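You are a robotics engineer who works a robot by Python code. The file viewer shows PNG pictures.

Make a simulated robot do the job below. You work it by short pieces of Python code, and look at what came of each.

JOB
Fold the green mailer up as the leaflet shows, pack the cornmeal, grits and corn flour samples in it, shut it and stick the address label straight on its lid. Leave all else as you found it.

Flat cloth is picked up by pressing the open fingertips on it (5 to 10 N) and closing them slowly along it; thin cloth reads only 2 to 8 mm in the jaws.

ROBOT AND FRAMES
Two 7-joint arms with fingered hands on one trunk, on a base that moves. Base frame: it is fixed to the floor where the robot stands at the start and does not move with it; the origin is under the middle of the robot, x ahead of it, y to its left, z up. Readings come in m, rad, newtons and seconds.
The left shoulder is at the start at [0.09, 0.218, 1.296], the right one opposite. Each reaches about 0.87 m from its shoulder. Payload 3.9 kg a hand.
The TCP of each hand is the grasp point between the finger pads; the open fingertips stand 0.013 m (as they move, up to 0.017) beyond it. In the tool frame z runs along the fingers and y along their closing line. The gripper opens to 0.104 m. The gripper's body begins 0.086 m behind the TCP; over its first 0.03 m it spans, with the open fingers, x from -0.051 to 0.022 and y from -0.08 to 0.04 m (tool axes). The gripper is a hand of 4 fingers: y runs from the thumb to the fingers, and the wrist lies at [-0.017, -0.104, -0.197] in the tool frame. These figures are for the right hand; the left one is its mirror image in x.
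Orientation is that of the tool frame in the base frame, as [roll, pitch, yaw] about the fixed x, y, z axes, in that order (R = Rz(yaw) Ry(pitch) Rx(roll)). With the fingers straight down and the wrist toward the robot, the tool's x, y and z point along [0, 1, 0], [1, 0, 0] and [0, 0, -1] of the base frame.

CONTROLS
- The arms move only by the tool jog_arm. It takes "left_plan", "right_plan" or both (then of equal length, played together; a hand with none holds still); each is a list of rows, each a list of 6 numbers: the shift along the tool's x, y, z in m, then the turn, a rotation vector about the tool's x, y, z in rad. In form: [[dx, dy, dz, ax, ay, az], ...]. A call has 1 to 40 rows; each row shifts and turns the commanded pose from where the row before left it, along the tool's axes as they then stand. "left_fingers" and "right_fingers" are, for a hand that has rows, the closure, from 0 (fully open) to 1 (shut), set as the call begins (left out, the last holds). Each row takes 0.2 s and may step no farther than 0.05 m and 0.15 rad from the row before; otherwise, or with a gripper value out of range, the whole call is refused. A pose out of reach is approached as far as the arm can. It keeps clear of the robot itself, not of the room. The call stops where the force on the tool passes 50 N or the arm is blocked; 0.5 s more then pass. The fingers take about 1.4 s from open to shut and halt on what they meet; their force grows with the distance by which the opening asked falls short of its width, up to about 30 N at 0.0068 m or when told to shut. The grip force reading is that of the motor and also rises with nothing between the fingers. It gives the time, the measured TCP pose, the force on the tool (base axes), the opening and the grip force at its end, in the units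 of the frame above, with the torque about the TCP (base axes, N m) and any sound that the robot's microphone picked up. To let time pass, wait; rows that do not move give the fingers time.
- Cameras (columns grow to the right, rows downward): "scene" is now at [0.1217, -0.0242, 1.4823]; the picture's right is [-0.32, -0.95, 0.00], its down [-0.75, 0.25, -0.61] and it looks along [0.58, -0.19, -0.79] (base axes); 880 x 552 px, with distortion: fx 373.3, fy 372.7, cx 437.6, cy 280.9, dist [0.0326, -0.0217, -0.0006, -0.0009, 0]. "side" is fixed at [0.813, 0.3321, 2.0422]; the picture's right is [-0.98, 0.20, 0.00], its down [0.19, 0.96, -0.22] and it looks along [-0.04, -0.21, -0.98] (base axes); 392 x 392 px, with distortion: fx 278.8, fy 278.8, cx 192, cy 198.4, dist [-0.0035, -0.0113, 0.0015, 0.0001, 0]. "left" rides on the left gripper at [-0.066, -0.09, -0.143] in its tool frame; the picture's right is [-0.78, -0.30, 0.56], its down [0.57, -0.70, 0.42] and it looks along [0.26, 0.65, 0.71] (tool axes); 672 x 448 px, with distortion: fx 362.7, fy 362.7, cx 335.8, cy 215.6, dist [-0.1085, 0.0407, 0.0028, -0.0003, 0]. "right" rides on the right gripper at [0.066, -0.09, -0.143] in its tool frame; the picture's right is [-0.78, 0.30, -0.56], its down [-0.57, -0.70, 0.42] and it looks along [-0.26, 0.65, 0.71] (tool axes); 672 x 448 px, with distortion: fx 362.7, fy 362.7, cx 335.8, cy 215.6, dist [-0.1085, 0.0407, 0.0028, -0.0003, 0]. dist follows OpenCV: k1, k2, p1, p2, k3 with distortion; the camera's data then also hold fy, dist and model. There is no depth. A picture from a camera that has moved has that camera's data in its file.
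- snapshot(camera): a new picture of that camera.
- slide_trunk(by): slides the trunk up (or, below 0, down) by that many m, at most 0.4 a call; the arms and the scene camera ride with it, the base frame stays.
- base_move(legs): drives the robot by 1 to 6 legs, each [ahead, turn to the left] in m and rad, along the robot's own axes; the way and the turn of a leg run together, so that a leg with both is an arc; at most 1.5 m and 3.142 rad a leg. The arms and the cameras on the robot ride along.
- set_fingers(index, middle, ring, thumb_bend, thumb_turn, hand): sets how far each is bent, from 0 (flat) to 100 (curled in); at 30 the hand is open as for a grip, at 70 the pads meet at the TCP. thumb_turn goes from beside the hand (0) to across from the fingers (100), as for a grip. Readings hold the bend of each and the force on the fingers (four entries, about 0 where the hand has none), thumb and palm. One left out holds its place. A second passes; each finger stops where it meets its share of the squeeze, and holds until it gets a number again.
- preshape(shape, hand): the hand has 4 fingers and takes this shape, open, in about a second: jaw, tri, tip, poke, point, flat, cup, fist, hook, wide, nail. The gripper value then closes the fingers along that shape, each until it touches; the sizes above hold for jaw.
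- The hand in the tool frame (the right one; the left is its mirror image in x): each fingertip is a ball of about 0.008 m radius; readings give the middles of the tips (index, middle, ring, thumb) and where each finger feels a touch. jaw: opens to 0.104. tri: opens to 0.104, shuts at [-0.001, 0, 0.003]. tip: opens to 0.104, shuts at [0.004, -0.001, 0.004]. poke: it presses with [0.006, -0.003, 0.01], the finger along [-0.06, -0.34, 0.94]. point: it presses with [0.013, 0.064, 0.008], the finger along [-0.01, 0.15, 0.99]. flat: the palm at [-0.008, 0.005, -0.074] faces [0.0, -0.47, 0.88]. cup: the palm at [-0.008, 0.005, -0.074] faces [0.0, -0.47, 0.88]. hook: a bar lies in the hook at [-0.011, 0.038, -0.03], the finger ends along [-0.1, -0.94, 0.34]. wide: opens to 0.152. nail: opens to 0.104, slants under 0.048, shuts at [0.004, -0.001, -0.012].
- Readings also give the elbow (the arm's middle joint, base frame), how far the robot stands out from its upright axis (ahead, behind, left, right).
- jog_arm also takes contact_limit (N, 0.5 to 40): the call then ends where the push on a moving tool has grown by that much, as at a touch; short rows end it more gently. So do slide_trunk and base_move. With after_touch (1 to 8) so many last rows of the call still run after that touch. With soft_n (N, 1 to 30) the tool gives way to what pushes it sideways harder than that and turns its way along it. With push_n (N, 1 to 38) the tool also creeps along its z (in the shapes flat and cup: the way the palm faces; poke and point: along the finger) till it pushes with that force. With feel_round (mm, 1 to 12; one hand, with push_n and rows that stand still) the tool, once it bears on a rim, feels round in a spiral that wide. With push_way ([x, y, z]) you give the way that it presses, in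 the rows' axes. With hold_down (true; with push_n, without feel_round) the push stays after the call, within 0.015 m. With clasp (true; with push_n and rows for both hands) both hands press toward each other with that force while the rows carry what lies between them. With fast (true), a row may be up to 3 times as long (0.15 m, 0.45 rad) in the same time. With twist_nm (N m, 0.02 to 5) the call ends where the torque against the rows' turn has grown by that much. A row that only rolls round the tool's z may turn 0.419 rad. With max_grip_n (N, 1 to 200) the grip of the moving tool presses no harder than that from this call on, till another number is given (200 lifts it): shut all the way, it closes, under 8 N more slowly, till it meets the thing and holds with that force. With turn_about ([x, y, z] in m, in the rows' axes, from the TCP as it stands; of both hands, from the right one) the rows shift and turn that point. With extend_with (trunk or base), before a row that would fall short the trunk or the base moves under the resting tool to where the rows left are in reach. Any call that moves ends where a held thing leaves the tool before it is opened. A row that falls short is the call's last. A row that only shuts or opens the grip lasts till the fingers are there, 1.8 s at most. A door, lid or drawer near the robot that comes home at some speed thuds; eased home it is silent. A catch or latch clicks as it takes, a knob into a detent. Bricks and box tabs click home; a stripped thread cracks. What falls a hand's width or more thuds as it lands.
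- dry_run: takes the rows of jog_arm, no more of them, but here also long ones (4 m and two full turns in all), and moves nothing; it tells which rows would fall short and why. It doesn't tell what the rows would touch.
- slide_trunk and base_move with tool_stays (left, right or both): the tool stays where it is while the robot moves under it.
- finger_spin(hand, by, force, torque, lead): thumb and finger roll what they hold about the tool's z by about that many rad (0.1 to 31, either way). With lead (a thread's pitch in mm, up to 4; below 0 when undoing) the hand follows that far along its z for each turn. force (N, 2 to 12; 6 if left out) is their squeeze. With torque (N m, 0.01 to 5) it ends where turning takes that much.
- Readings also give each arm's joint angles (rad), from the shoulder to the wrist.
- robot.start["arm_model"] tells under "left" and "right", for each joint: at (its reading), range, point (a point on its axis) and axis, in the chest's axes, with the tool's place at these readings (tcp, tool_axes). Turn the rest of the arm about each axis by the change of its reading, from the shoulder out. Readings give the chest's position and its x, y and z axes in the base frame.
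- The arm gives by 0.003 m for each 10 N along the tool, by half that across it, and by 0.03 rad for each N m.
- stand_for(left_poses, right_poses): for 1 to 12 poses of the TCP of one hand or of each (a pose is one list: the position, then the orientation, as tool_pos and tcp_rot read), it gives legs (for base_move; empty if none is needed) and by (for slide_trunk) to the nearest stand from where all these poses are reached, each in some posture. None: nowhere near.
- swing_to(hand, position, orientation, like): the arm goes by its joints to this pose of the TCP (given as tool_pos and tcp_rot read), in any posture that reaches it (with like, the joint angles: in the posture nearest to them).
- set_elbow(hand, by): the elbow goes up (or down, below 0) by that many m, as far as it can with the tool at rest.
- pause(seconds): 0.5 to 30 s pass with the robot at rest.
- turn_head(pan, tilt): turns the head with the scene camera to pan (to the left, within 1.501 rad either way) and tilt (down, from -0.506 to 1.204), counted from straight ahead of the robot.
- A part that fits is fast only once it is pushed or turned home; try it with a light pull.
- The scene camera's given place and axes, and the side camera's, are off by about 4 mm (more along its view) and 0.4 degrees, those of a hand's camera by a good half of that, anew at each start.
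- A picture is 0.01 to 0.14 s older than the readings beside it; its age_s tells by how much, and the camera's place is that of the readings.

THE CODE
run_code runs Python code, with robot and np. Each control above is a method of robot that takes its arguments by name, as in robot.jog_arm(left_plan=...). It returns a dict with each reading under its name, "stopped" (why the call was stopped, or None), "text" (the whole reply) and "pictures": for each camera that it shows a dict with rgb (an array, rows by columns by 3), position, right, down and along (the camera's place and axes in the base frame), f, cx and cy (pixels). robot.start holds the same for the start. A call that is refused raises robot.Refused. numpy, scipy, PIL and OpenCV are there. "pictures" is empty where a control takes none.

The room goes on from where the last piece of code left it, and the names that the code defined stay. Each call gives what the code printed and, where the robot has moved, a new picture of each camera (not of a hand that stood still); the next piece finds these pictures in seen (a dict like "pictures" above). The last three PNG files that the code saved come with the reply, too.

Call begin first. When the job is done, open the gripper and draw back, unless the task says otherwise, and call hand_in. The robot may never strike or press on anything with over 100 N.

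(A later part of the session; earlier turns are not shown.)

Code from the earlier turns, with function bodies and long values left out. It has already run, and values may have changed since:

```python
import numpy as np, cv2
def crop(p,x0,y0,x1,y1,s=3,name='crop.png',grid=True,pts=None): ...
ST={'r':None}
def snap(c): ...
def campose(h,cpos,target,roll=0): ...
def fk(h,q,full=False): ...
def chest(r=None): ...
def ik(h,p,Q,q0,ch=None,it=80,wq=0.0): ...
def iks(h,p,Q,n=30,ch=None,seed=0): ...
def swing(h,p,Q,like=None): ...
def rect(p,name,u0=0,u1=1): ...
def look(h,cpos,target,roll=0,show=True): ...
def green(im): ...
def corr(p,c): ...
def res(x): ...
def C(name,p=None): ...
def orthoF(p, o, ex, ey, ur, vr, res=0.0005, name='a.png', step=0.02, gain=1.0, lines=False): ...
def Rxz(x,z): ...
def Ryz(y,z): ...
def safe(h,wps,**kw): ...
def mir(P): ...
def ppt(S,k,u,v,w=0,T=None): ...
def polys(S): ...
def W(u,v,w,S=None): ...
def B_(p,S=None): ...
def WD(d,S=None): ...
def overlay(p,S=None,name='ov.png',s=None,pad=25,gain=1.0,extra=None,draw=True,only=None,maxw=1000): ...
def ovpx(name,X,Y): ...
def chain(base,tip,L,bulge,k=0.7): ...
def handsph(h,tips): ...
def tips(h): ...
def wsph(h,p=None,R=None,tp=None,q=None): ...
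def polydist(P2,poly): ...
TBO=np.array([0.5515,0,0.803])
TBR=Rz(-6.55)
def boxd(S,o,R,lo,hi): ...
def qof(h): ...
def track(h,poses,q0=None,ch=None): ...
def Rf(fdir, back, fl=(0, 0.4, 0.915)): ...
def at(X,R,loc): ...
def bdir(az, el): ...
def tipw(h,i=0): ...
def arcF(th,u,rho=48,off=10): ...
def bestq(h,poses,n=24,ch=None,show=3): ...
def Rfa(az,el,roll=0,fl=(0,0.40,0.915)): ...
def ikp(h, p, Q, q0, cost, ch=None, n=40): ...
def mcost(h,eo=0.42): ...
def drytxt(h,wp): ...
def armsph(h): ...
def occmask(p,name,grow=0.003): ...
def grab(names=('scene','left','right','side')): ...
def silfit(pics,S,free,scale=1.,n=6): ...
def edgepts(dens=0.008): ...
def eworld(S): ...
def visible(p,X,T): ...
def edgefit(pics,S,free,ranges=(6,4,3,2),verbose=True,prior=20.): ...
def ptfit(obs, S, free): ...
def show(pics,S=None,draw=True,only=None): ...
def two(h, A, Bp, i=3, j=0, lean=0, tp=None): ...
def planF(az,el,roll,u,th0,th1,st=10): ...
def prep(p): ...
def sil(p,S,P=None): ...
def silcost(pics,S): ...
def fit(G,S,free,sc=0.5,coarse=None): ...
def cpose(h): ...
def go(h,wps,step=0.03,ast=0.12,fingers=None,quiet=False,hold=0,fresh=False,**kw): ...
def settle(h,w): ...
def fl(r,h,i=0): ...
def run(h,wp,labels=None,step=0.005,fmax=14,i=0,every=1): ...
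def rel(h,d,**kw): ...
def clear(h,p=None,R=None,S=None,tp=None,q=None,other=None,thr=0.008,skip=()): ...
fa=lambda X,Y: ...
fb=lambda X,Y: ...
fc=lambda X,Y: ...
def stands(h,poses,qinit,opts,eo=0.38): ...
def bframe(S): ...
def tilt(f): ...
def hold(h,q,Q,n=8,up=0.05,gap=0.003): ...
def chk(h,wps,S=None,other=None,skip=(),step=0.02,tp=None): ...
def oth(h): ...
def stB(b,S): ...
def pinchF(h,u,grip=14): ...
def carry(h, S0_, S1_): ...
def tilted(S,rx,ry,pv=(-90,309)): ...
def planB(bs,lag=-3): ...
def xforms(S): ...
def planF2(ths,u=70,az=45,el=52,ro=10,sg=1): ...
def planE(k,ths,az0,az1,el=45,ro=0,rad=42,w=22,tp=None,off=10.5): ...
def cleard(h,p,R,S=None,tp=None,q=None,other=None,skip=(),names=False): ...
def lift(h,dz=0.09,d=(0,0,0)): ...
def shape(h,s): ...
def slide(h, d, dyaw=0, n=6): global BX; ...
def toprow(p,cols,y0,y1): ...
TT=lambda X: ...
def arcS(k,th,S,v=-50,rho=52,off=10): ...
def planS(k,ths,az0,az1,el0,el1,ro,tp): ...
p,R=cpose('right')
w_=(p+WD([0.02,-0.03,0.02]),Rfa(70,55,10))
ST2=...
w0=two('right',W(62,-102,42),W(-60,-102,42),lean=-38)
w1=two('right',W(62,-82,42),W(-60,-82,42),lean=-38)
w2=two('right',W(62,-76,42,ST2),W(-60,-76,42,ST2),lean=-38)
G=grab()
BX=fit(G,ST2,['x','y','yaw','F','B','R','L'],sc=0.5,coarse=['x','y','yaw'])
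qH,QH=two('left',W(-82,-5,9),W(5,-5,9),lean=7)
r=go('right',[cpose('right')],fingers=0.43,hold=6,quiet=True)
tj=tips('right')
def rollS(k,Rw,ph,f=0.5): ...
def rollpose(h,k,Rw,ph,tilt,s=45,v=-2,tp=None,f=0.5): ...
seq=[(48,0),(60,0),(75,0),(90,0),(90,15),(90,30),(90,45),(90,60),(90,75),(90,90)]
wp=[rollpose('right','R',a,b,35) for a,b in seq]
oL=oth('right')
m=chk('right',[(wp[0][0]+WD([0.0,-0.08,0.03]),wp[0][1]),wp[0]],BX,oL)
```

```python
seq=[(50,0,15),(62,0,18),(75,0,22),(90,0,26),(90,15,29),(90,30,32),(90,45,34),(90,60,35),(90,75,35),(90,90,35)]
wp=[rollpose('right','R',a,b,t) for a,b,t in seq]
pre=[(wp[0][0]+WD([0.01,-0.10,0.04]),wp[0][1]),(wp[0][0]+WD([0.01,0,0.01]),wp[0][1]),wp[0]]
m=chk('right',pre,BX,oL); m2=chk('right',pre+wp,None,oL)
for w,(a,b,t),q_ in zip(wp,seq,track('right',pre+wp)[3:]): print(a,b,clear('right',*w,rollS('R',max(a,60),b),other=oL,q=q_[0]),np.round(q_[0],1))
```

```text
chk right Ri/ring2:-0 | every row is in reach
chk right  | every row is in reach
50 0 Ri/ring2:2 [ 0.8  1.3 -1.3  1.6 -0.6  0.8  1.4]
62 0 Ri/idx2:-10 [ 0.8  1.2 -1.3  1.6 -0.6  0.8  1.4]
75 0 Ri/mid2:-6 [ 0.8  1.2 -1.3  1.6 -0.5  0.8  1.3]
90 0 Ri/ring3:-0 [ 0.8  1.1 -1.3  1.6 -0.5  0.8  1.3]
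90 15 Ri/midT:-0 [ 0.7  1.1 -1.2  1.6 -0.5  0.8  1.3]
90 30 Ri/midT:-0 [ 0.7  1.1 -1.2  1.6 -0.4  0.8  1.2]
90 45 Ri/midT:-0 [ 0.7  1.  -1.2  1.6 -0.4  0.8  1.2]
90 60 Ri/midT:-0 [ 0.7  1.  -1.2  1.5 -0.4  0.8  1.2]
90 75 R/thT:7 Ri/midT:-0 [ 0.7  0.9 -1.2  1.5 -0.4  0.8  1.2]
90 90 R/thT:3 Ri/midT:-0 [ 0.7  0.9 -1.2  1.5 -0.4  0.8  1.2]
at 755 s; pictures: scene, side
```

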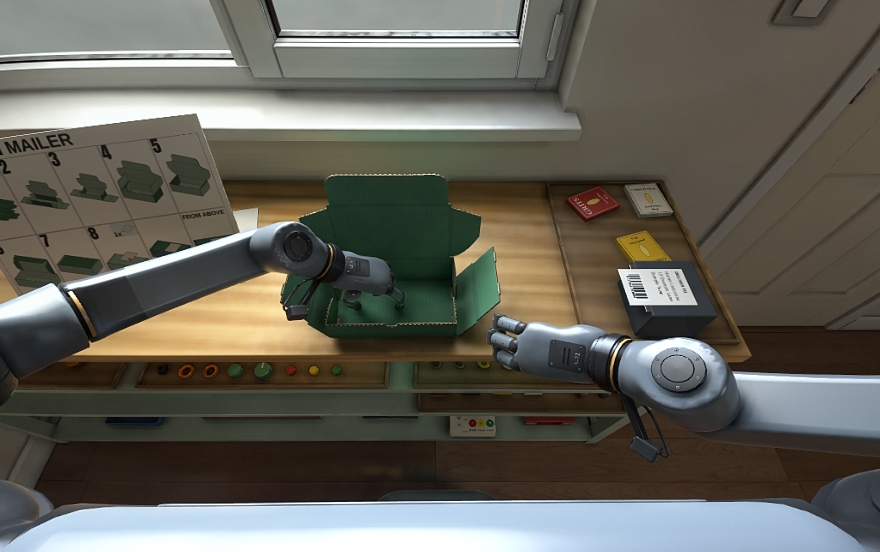

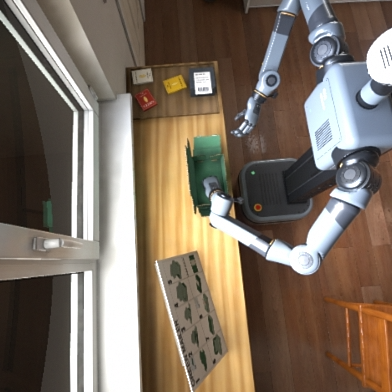

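```python
pre=[(wp[0][0]+WD([0.018,-0.10,0.04]),wp[0][1]),(wp[0][0]+WD([0.018,0,0.01]),wp[0][1])]
go('right',pre[:1],quiet=True,step=0.02); print(qof('right'),clear('right',S=BX,q=qof('right')))
m=chk('right',pre[1:]+wp[:3],None,oL)
if m['ok']:
    go('right',pre[1:],quiet=True,step=0.015); settle('right',pre[1]); print(clear('right',S=BX,q=qof('right')))
    ok=run('right',wp[:9],seq,fmax=12,i=1)
    G=grab(); S=edgefit(G,rollS('R',90,75),['x','y','yaw','R','Rs','Ri','F','B']); show(G,S,only=['base','R','Rs','Ri','F','B'])
```

```text
[ 0.504  1.592 -1.094  2.007 -0.635  0.77   1.386] 
chk right  | every row is in reach

(50, 0, 15)  tip [196.   -0.4  81.7] F [-0.2 -0.1  0. ] ff [0.0, 0.2, 0.0, 0.0, 0.0, 0.0] touch None
(62, 0, 18)  tip [177.1  -0.9  97.2] F [ 0.7 -0.6 -0.2] ff [0.0, 0.1, 0.1, 0.0, 0.0, 0.0] touch None
(75, 0, 22)  tip [153.9  -0.1 110. ] F [ 0.3 -1.5  0. ] ff [0.1, 0.5, 0.0, 0.0, 0.0, 0.0] touch [None, [-0.0108, 0.0574, -0.0063], None, None]
(90, 0, 26)  tip [123.8   1.2 116.5] F [ 0.3  0.2 -0.3] ff [0.1, 0.4, 0.0, 0.1, 0.0, 0.0] touch [None, [-0.0105, 0.0547, -0.0009], None, None]
(90, 15, 29)  tip [110.    0.2 119.1] F [ 0.9 -0.2  0.9] ff [0.0, 0.9, 0.0, 0.0, 0.0, 0.0] touch [None, [-0.0114, 0.0517, 0.0014], None, None]
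(90, 30, 32)  tip [ 98.7   1.5 115.9] F [1.4 0.7 0.3] ff [1.5, 0.0, 0.0, 0.0, 0.1, 0.0] touch [[0.0054, 0.0386, 0.0126], None, None, None]
(90, 45, 34)  tip [ 88.9  -0.4 109.8] F [2.2 0.  1.2] ff [2.1, 0.0, 0.0, 0.0, 0.0, 0.0] touch [[0.0119, 0.0402, 0.0122], None, None, None]
(90, 60, 35)  tip [ 78.7   1.3 100.8] F [ 0.5 -0.9  0.8] ff [0.1, 2.0, 0.0, 0.0, 0.0, 0.0] touch [None, [-0.0111, 0.0365, 0.013], None, None]
(90, 75, 35)  tip [69.4  2.  91.7] F [ 2.  -0.2  1.8] ff [0.0, 2.1, 0.0, 0.1, 0.0, 0.0] touch [None, [-0.0098, 0.036, 0.0131], None, None]
x=0.6646(0.1) y=0.0065(0.2) yaw=-6.4(0.0) R=91.5(0.3) Rs=52.1(2.8) Ri=17.1(3.0) F=83.6(0.1) B=83.2(0.1)
at 771 s; pictures: scene, right, side, a.png, b.png, c.png
```

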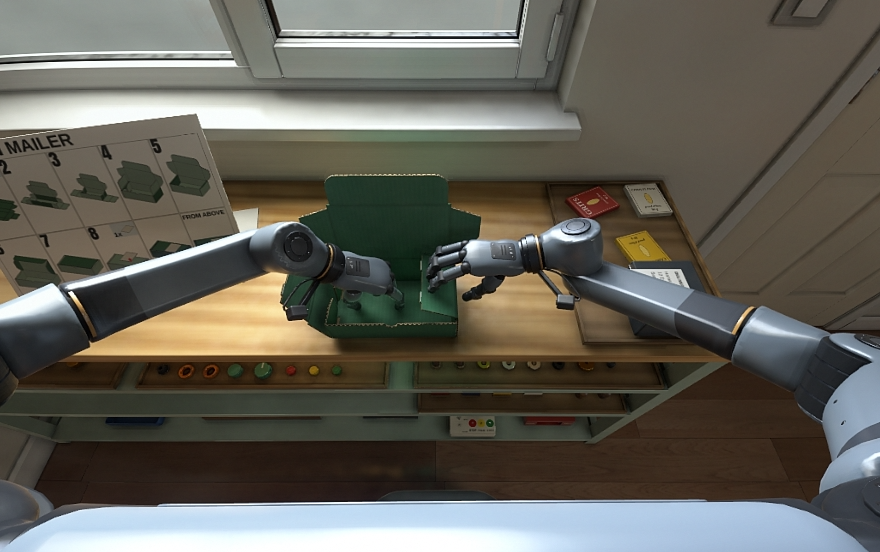

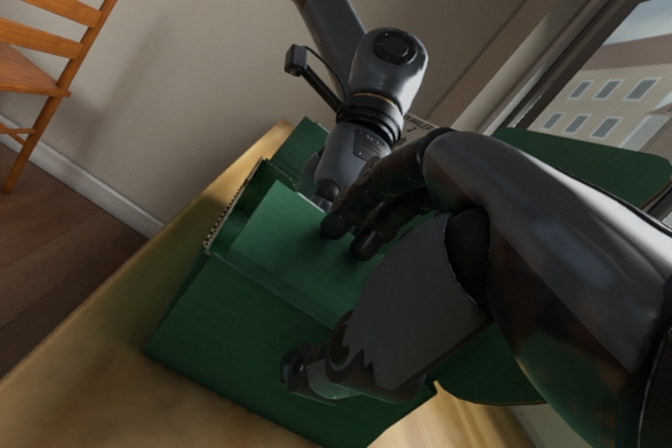

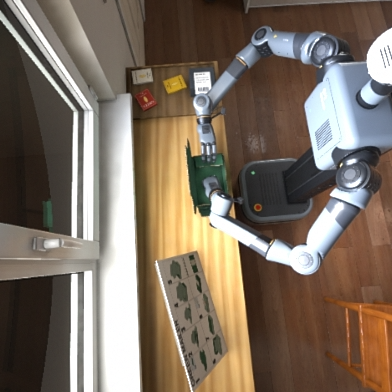

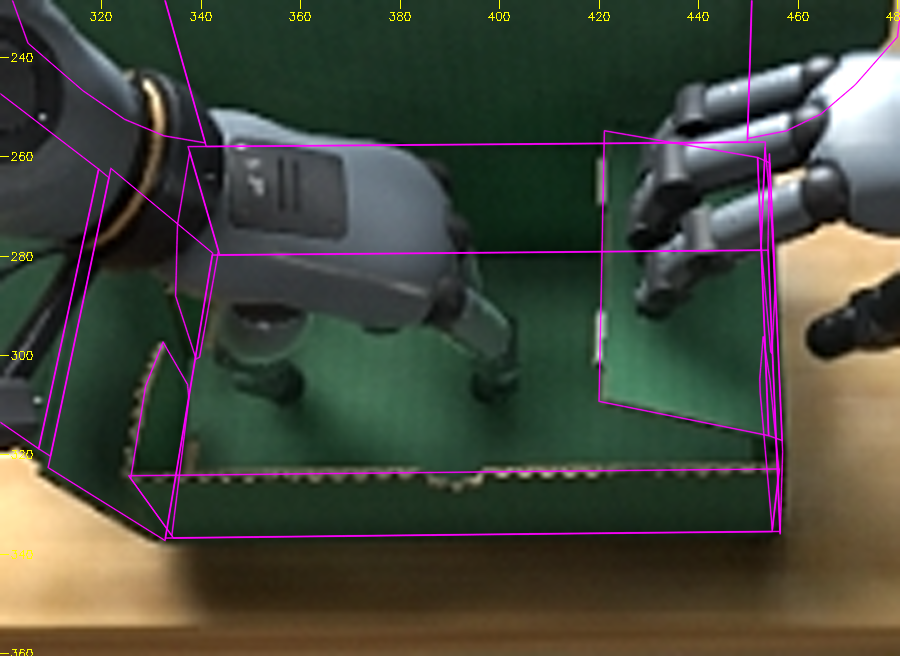

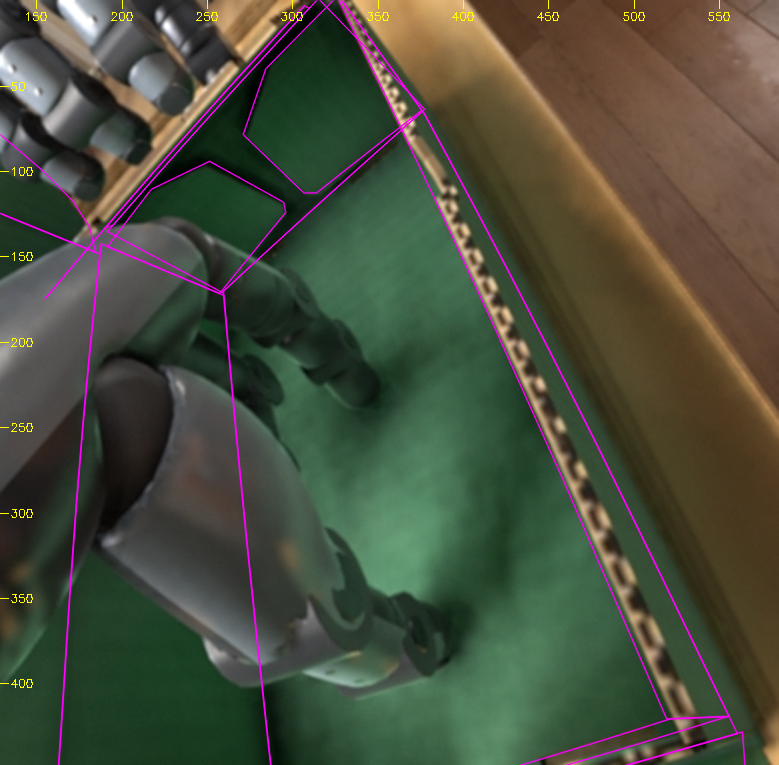

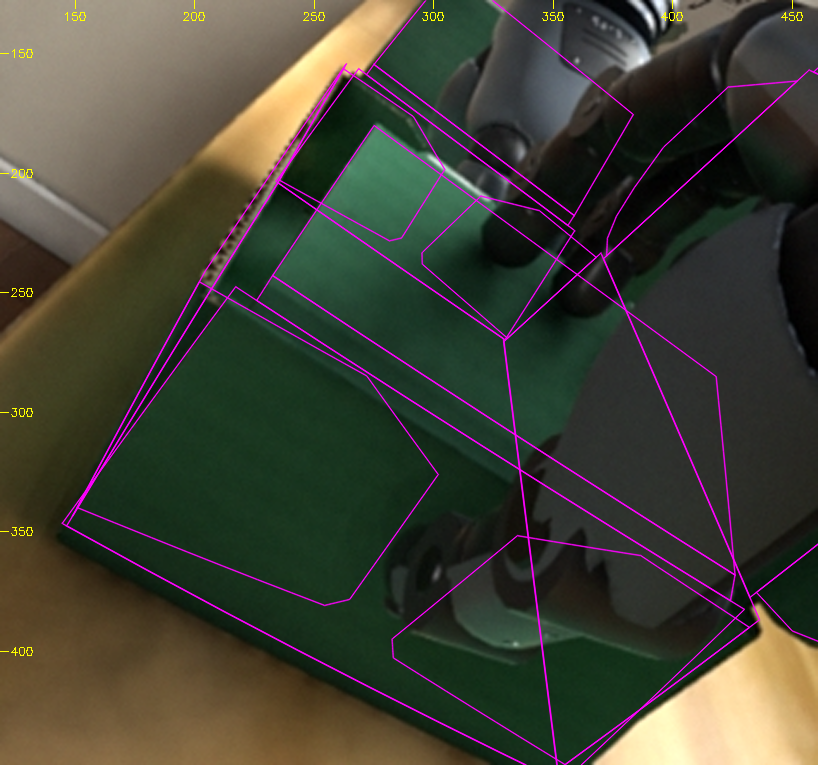

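```python
BX.update(x=0.6642,y=0.0065,yaw=-6.2,F=83.5,B=83.)
def roll2(h,k,ph,s=44,v=0,uo=124.3):
    su=1 if k=='R' else -1
    Xf=ppt(rollS(k,90,ph,0.55),k+'i',su*(185+s),v,-9.0); wt=30-7*(ph-90)/90
    Xt=W(su*uo,v,wt); D=np.linalg.norm(Xf-Xt); y=(Xf-Xt)/D; z=np.cross(WD([0,1,0]),y); z*=-np.sign(z[2])
    R=Ryz(y,z); c=float(np.clip((0.1195-D)/0.104,0,1))
    return at(Xf,R,[-0.011*su,D/2-0.0005,0.004]),c
def rollrun(h,k,phs,**kw):
    for ph in phs:
        w,c=roll2(h,k,ph,**kw); r=go(h,[w],step=0.004,ast=0.04,fingers=c,quiet=True,hold=2,max_grip_n=14)
        print(ph,round(c,2),r['stopped'] or '',fl(r,h,1),'thumb',B_(tipw(h,3)).round(0),[l for l in r['text'].split('\n') if 'sound' in l or 'heard' in l or 'click' in l])
        if r['stopped'] or np.linalg.norm(r[h+'_wrist_force'])>16: return False
    return True
oL=oth('right')
for ph in (90,120,150,180):
    w,c=roll2('right','R',ph); D=(0.1195-0.104*c)/2; tp=np.array([[0.009,D,0.004],[-0.011,D,0.004],[-0.032,D,0],[0,-D,0.003]]); print(ph,c,clear('right',*w,rollS('R',90,ph,0.55),tp=tp,other=oL))
print(drytxt('right',[roll2('right','R',ph)[0] for ph in range(90,181,10)]))
rollrun('right','R',[88,98,108,118,128,140])
G=grab(); S=edgefit(G,rollS('R',90,138,0.55),['R','Rs','Ri','F','B']); show(G,S,only=['base','R','Rs','Ri','F','B'])
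```

```text
90 0.4328787769453161 FR/thT:5 R/thT:-0 Ri/idxT:-0
120 0.5488055534773312 FR/thT:5 R/thT:-1 Ri/idxT:-0
150 0.7123027352599656 FR/thT:5 R/thT:-1 Rs/th2:7 Ri/idxT:-0
180 0.9136107222760685 FR/idxT:1 BR/ringT:5 R/th2:-3 Rs/th2:-3 Ri/idxT:-0
every row is in reach
88 0.43  tip [67.4  1.8 81.1] F [ 0.6 -0.6  1.4] ff [0.0, 1.5, 0.0, 0.1, 0.1, 0.0] touch [None, [-0.0085, 0.0364, 0.0134], None, None] thumb [126.  -9.  33.] []
98 0.46  tip [62.9  1.9 73.6] F [-0.1  0.5  1.8] ff [0.2, 1.8, 0.1, 0.0, 0.0, 0.0] touch [None, [-0.0101, 0.0352, 0.0129], None, None] thumb [124.  -9.  32.] []
108 0.5  tip [63.3  3.2 66.2] F [-0.6  0.8  2.4] ff [0.5, 1.6, 0.0, 0.0, 0.0, 0.0] touch [[0.0093, 0.0283, 0.0094], [-0.0104, 0.0342, 0.0129], None, None] thumb [124.  -8.  32.] []
118 0.54  tip [68.4  2.8 54.4] F [0.1 0.  1.5] ff [0.9, 0.3, 1.1, 0.0, 0.3, 0.0] touch [[0.0088, 0.0254, 0.0099], [-0.0127, 0.0259, 0.0107], [-0.0331, 0.0217, 0.0051], None] thumb [124.  -8.  30.] []
128 0.59  tip [67.8  2.7 48.5] F [-0.6  0.4  2.4] ff [0.5, 1.9, 0.0, 0.0, 0.0, 0.0] touch [[0.0091, 0.0231, 0.0081], [-0.0122, 0.0264, 0.011], None, None] thumb [125.  -9.  29.] []
140 0.65  tip [75.   1.6 37.9] F [ 0.4 -1.1  2.8] ff [1.8, 1.1, 0.1, 0.0, 3.9, 0.0] touch [[0.0091, 0.0192, 0.0065], [-0.0107, 0.0206, 0.0063], None, [0.0004, -0.0173, 0.0033]] thumb [123. -10.  29.] []
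R=90.3(0.3) Rs=79.7(3.5) Ri=67.5(8.3) F=85.9(0.1) B=85.4(0.1)
at 780 s; pictures: scene, right, side, a.png, b.png, c.png
```

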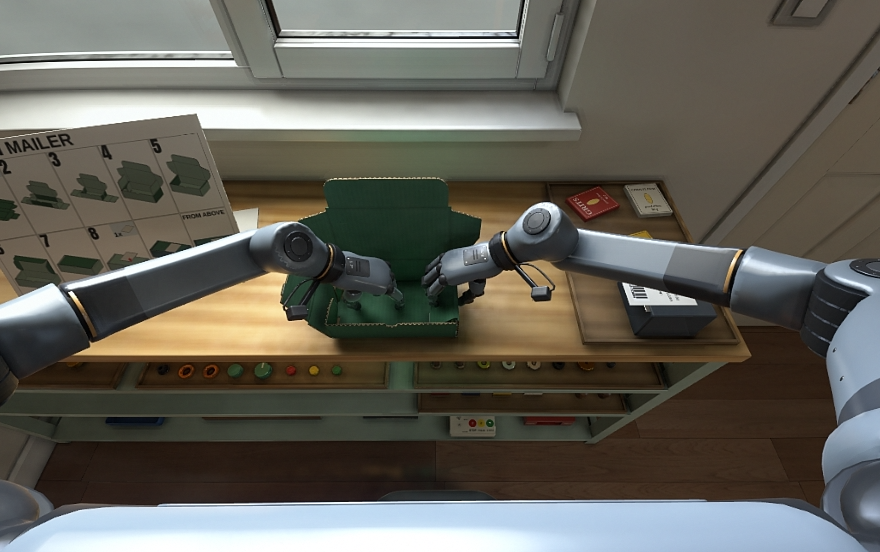

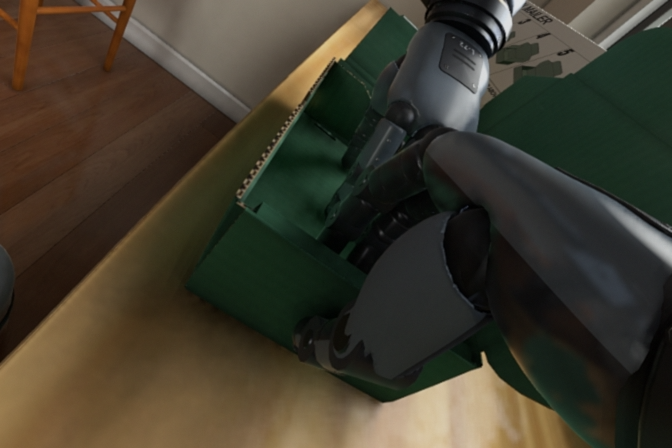

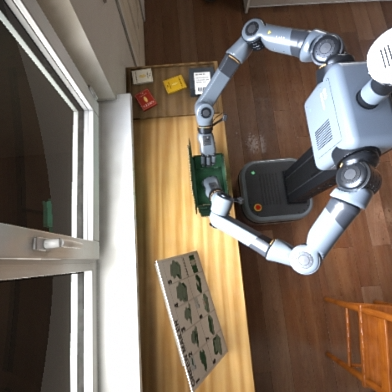

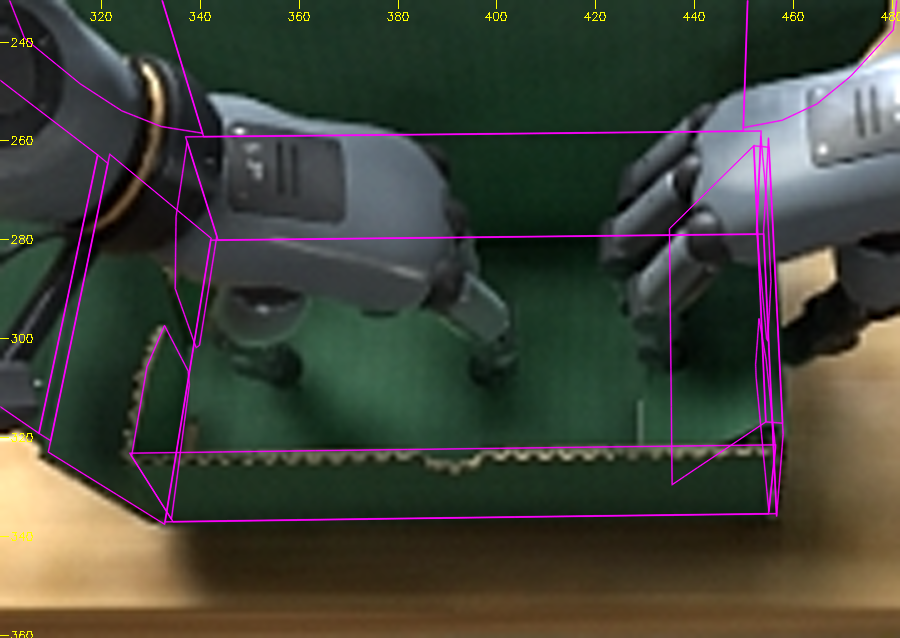

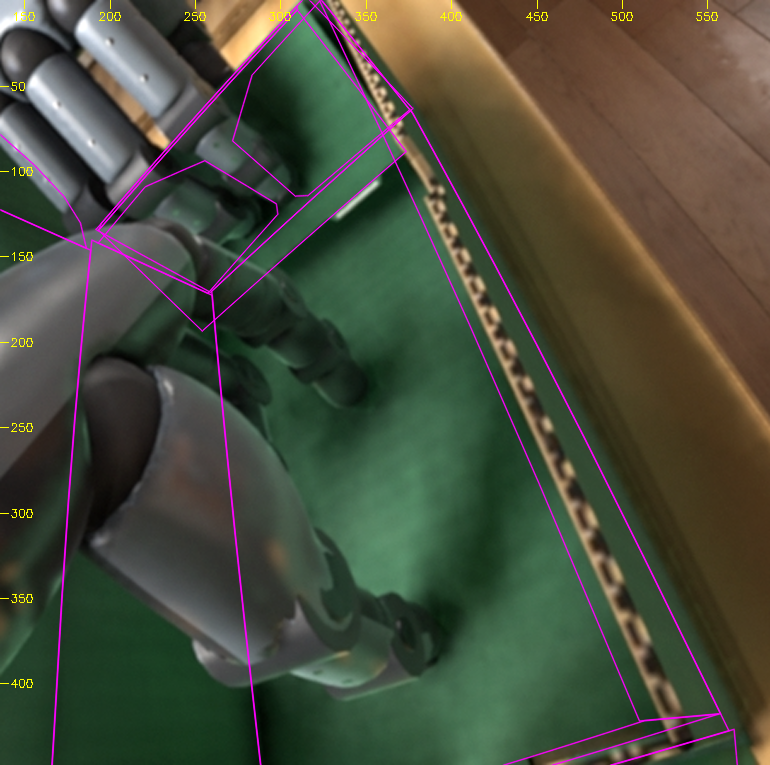

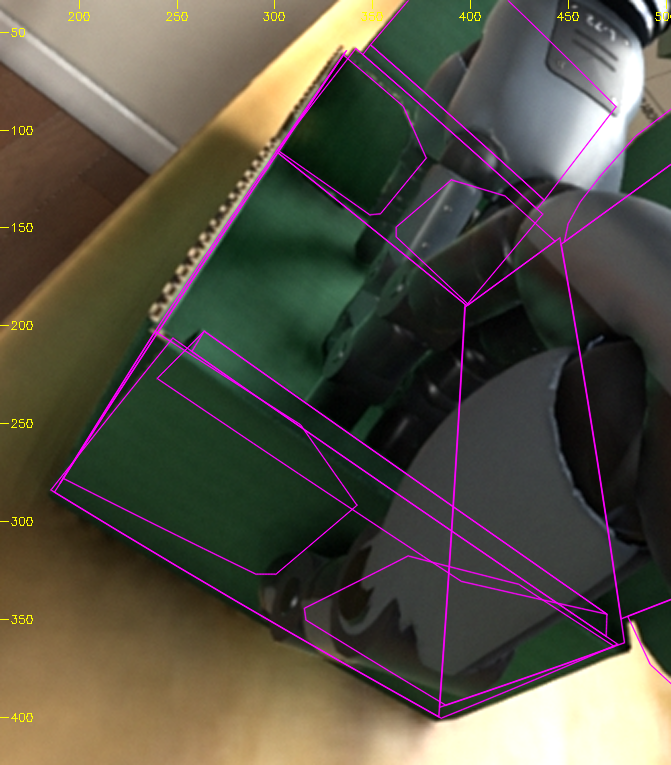

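```python
def extra(r):
    known=set(robot.start.keys())
    return [l for l in r['text'].split('\n') if l.split(':')[0] not in known and not any(x in l for x in ('mean force','_touch','joints allow','still pressing'))]
def rollrun(h,k,phs,grip=14,**kw):
    for ph in phs:
        w,c=roll2(h,k,ph,**kw); r=go(h,[w],step=0.004,ast=0.04,fingers=c,quiet=True,hold=2,max_grip_n=grip)
        print(ph,round(c,2),r['stopped'] or '',fl(r,h,1).split(' touch')[0],'thumb',B_(tipw(h,3)).round(0),'gap',r[h+'_finger_gap'],extra(r))
        if r['stopped'] or np.linalg.norm(r[h+'_wrist_force'])>16: return False
    return True
rollrun('right','R',[150,159,167,174,180])
G=grab(); show(G,rollS('R',90,178,0.5),draw=False,only=['base','R','Rs','Ri','F','B'])
```

```text
150 0.71  tip [81.1  1.6 33.6] F [ 1.1 -0.5  2.2] ff [0.4, 0.7, 0.4, 0.0, 0.6, 0.0] thumb [125.  -9.  29.] gap 0.0298 []
159 0.77  tip [84.6  2.1 28.8] F [ 2.5 -0.2  2.4] ff [0.3, 0.4, 0.6, 0.1, 1.2, 0.0] thumb [123.  -8.  28.] gap 0.0236 []
167 0.82  tip [91.3  1.1 24.4] F [0.9 0.3 1.9] ff [2.0, 1.9, 0.5, 0.1, 4.1, 0.1] thumb [123. -10.  28.] gap 0.0183 []
174 0.87  tip [90.5  1.  23.5] F [-2.9  1.1  2.5] ff [6.1, 5.1, 1.2, 0.0, 9.3, 0.0] thumb [120.  -9.  27.] gap 0.0178 []
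180 0.91  tip [90.8  1.  22.9] F [-4.3  0.8  4.1] ff [7.1, 5.9, 1.2, 0.0, 8.9, 0.0] thumb [120.  -9.  27.] gap 0.0175 []
at 786 s; pictures: scene, right, side, a.png, b.png, c.png
```

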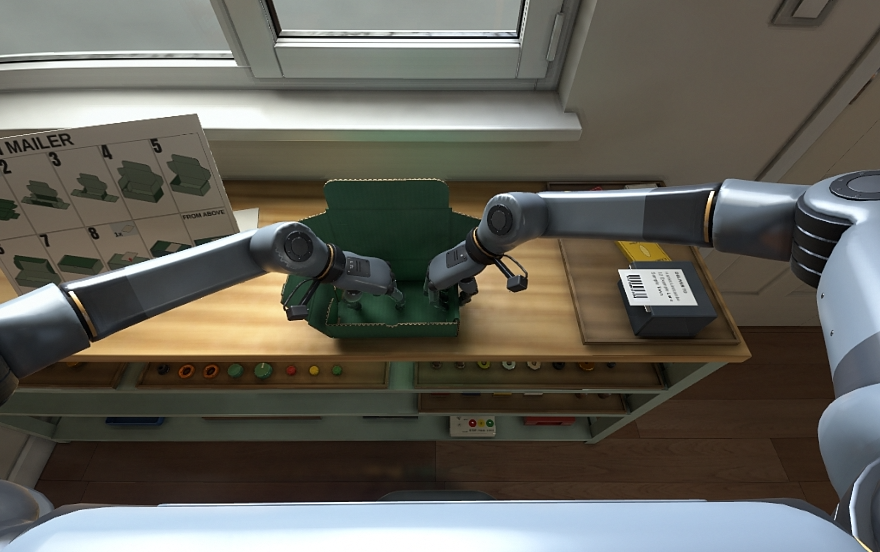

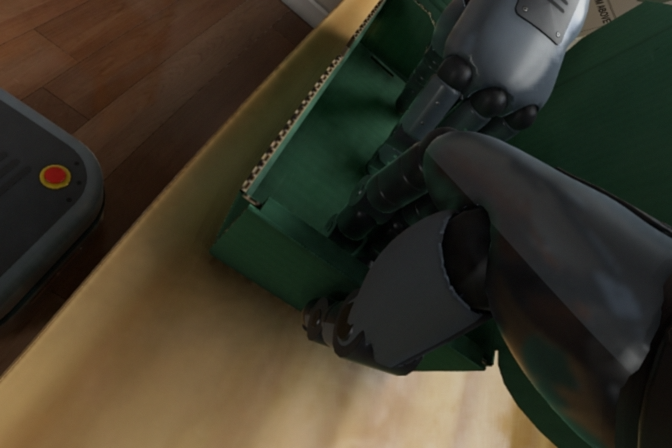

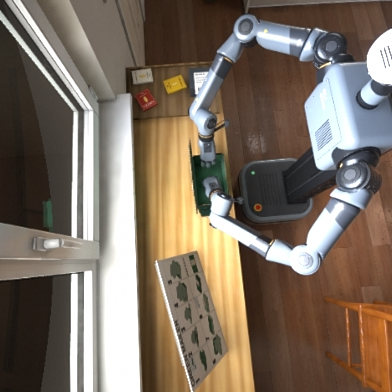

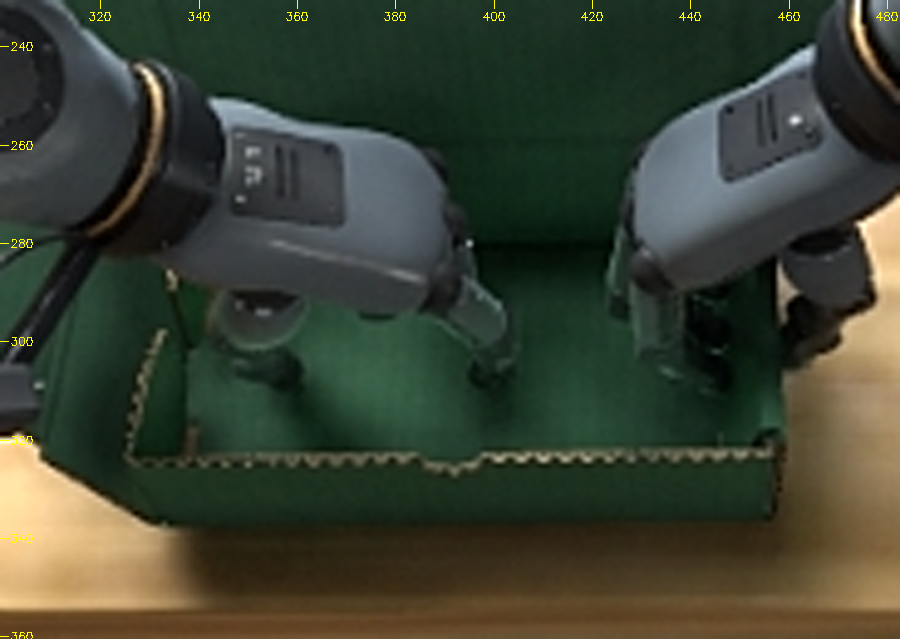

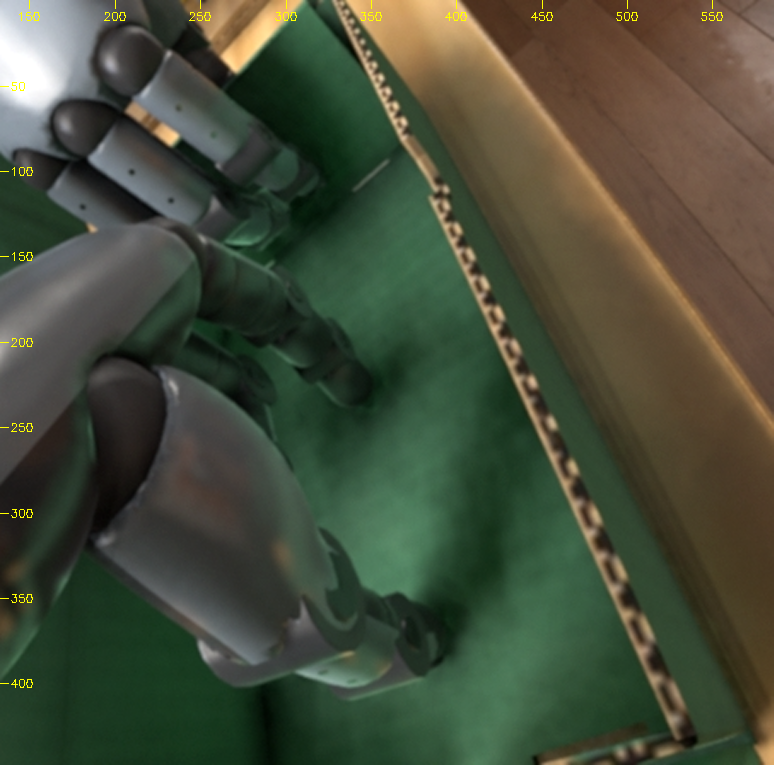

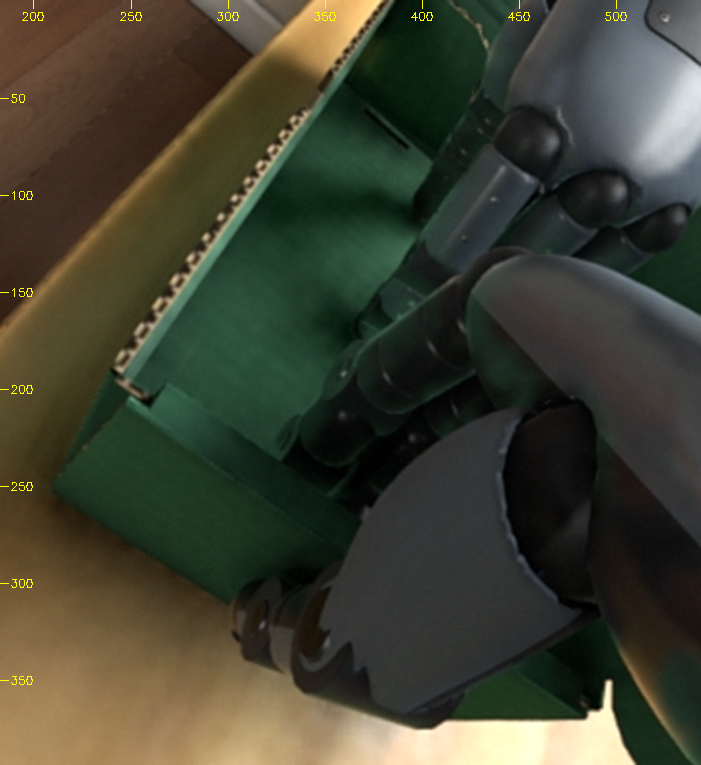

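```python
def sq(h,grip,d=(0,0,0),c=1.0):
    p,R=cpose(h); r=go(h,[(p+WD(np.array(d)*1e-3),R)],fingers=c,max_grip_n=grip,hold=6,quiet=True)
    print(grip,r['stopped'] or '',fl(r,h,1).split(' touch')[0],'thumb',B_(tipw(h,3)).round(0),'gap',r[h+'_finger_gap'],extra(r)); return r
r=sq('right',20,(-1.5,0,1.5))
if r['right_finger_gap']>0.012: r=sq('right',28,(0,0,0.5))
G=grab(); show(G,rollS('R',90,178,0.5),draw=False,only=['base','R','Rs','Ri','F','B'])
```

```text
20  tip [99.2  2.9 22. ] F [ 2.1 -0.2  1.8] ff [7.7, 4.7, 0.9, 0.0, 15.9, 0.0] thumb [120.  -7.  27.] gap 0.0111 []
at 788 s; pictures: scene, right, side, a.png, b.png, c.png
```

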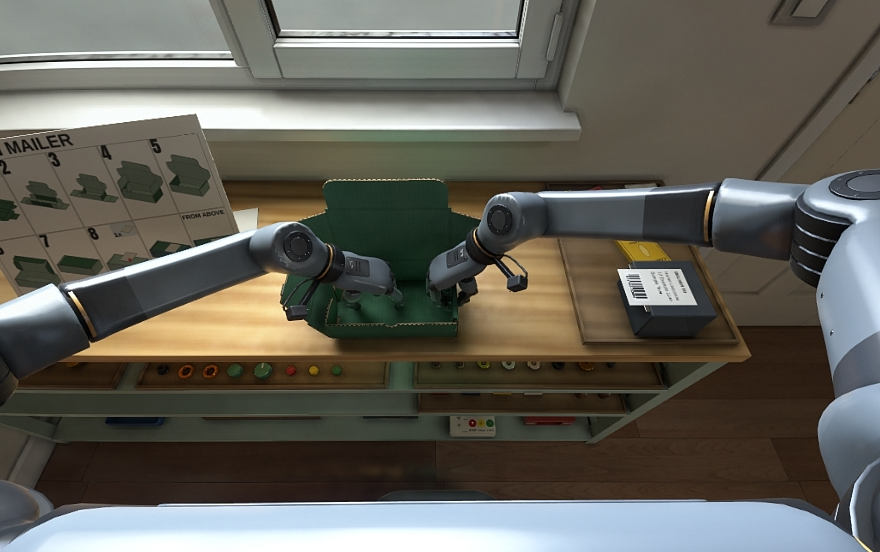

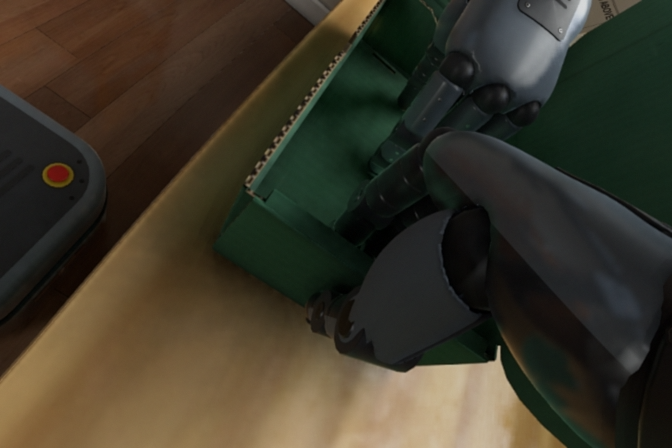

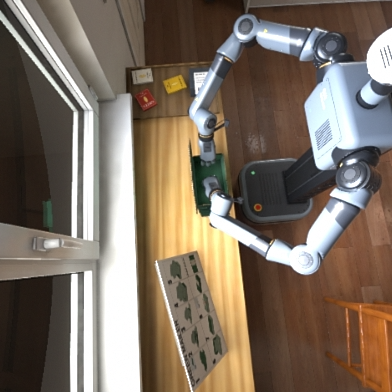

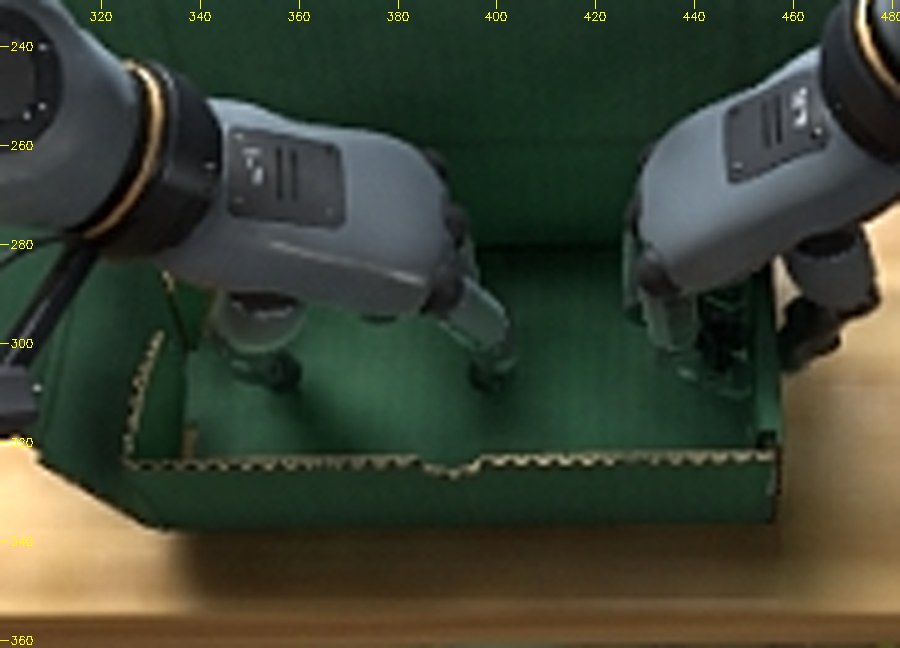

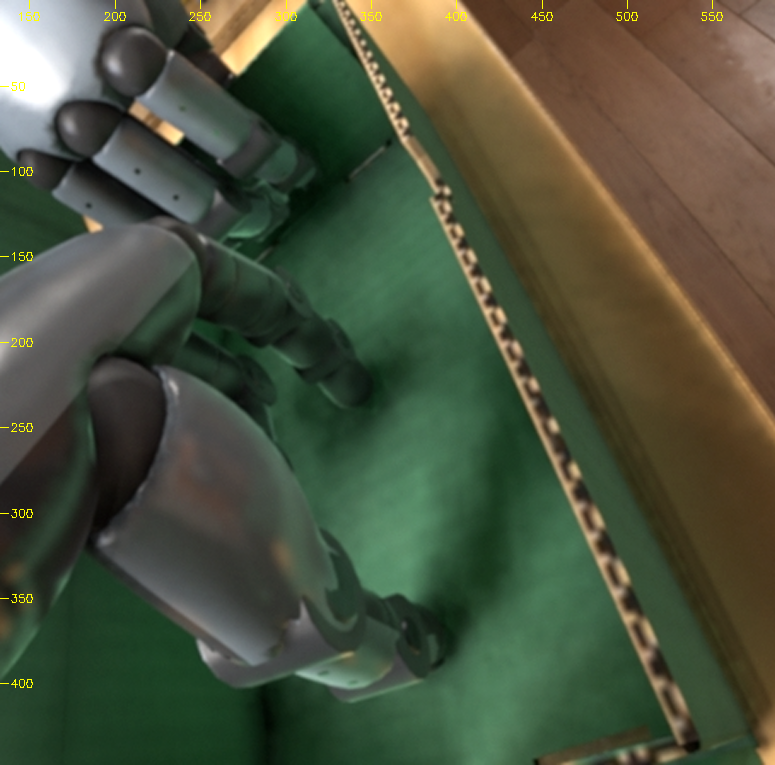

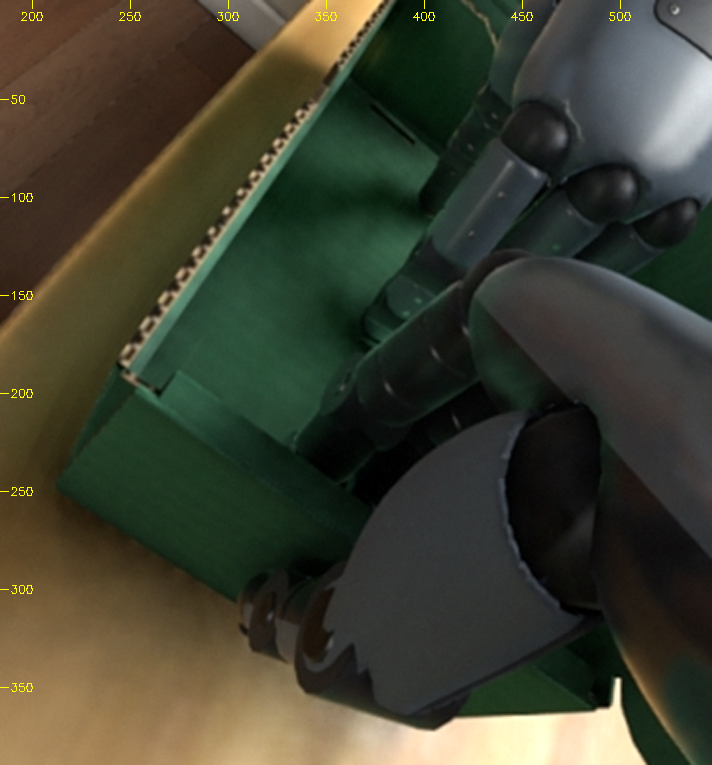

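```python
r=sq('right',30,(1,0,0)); print(r['text'])
G=grab(); crop(G[1],280,80,420,200,6,'a.png')
```

```text
30  tip [99.6  3.  22.5] F [ 1.9 -1.5  2.5] ff [13.1, 8.2, 2.7, 0.0, 26.2, 0.1] thumb [120.  -8.  27.] gap 0.0079 []
t: 789.4
left_tool_pos: [0.6684, 0.0418, 0.8167]
left_tcp_rot: [3.119, -0.129, 0.02]
left_wrist_force: [0.5, 0.5, 16.7]
left_mean force: [0.83, 0.07, 17.43]
left_still pressing with: 18
left_wrist_torque: [0.1, 0.1, 0.0]
left_finger_gap: 0.0668
left_finger_force: 0.3
left_shape: tip
left_bend: [46.0, 94.0, 96.0, 43.0, 100.0]
left_finger forces: [8.0, 0.0, 0.0, 0.0, 9.4, 0.1]
left_fingertips: [[-0.01, 0.0383, 0.0036], [0.0106, -0.0031, -0.0466], [0.0291, -0.0065, -0.0556], [0.0009, -0.041, 0.0036]]
left_touch: [[-0.0151, 0.0405, 0.0139], -, -, [-0.0031, -0.0467, 0.0122]]
left_joint angles: [0.663, 1.045, -1.11, 1.592, -1.381, 0.677, 1.974]
left_elbow: [0.4516, 0.3998, 1.1223]
right_tool_pos: [0.6444, -0.1022, 0.8303]
right_tcp_rot: [-3.026, -0.002, 3.033]
right_wrist_force: [-1.5, -2.5, 2.0]
right_mean force: [-1.68, -1.72, 2.47]
right_wrist_torque: [0.05, -0.02, 0.11]
right_finger_gap: 0.0079
right_finger_force: 29.9
right_shape: jaw
right_bend: [69.0, 68.0, 68.0, 67.0, 100.0]
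right_finger forces: [13.1, 8.2, 2.7, 0.0, 26.2, 0.1]
right_fingertips: [[0.0083, 0.0107, 0.0033], [-0.0109, 0.011, 0.0032], [-0.0301, 0.011, 0.001], [-0.0002, -0.0093, 0.0015]]
right_touch: [[0.0075, 0.0059, 0.0042], [-0.0109, 0.0063, 0.004], [-0.0299, 0.0059, -0.0002], [0.0006, -0.0036, 0.0013]]
right_joint angles: [1.218, 0.866, -1.674, 1.491, -1.127, 0.665, 2.101]
right_elbow: [0.4551, -0.4195, 1.1924]
right joints allow a turn about the tool's z of: [0.349, -6.283]
trunk travel left (down, up): [-0.681, 0.259]
robot x, y, heading: [0.1713, -0.0116, -0.114]
stands out: [0.588, 0.235, 0.511, 0.45]
chest position: [0.1647, -0.0132, 1.2297]
chest axes: [[0.9935, -0.1138, 0.002], [0.1138, 0.9935, 0.0007], [-0.002, -0.0005, 1.0]]
head pan, tilt: [-0.002, 0.977]
at 789 s; pictures: scene, right, side, a.png
```

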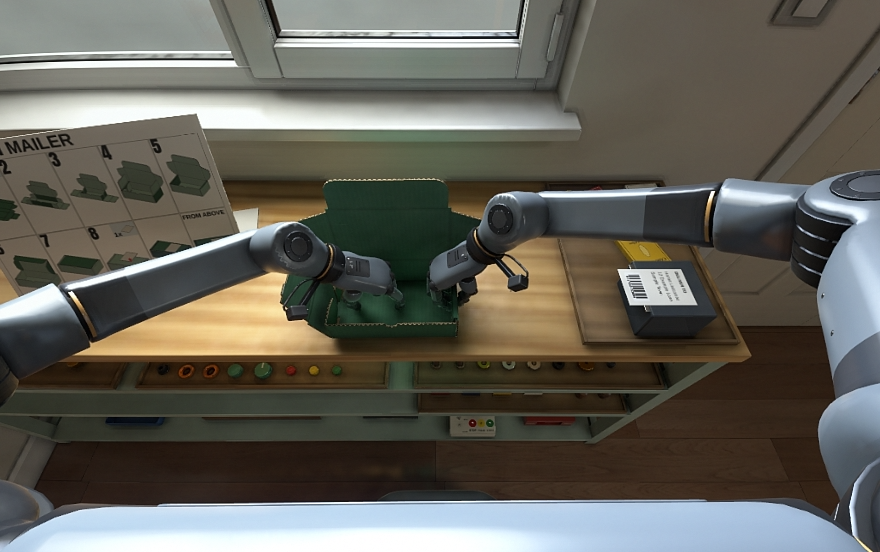

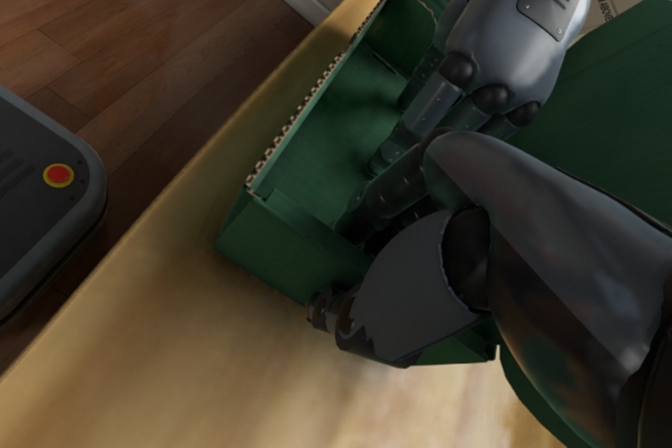

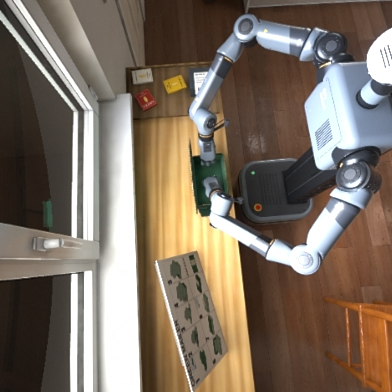

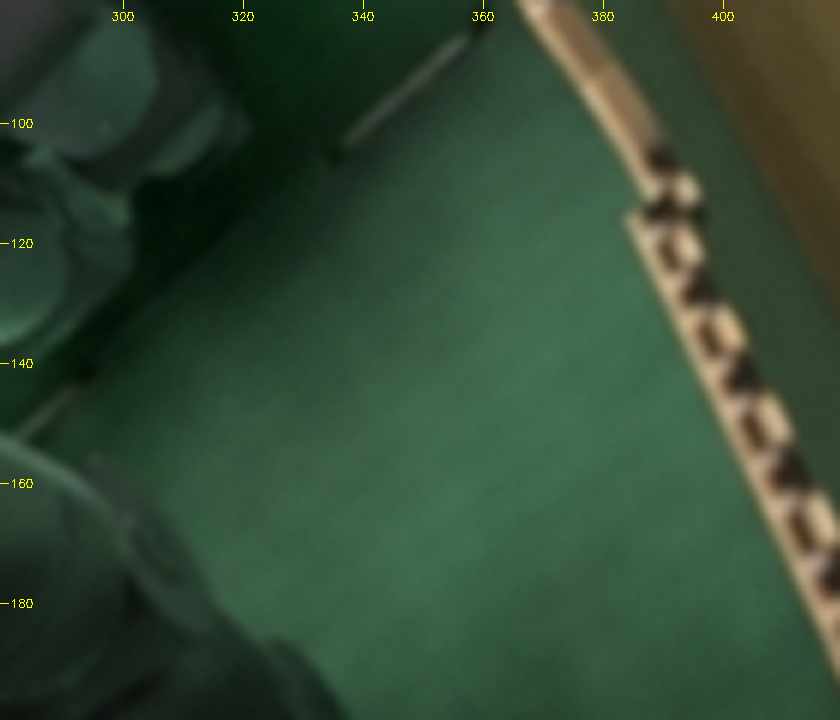

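```python
LOG=[]
def upd(r):
    ST['r']=r; e=extra(r)
    if e: LOG.append((r['t'],e))
    for l in r['text'].split('\n'):
        if any(x in l.lower() for x in ('sound','heard','click','thud','crack','microphone')): print('>>>',r['t'],l)
    return r
for c in (0.85,0.75,0.55):
    r=go('right',[cpose('right')],fingers=c,hold=3,quiet=True); print(c,r['right_finger forces'],r['right_finger_gap'],extra(r))
rel('right',[[0,0,50],[40,-10,75]],step=0.01)
G=grab(); S=edgefit(G,rollS('R',90,180),['x','y','yaw','R','F','B']); show(G,S,draw=False,only=['base','R','Rs','Ri','F','B']); crop(G[1],280,60,420,180,6,'b.png')
```

```text
0.85 [0.6, 0.1, 0.1, 0.1, 0.0, 0.0] 0.0146 []
0.75 [0.1, 0.0, 0.0, 0.0, 0.1, 0.1] 0.0253 []
0.55 [0.0, 0.1, 0.0, 0.1, 0.0, 0.0] 0.0444 []
x=0.6645(0.1) y=0.0076(0.1) yaw=-6.5(0.0) R=88.6(0.3) F=85.6(0.2) B=86.4(0.1)
at 797 s; pictures: scene, right, side, a.png, c.png, b.png
```

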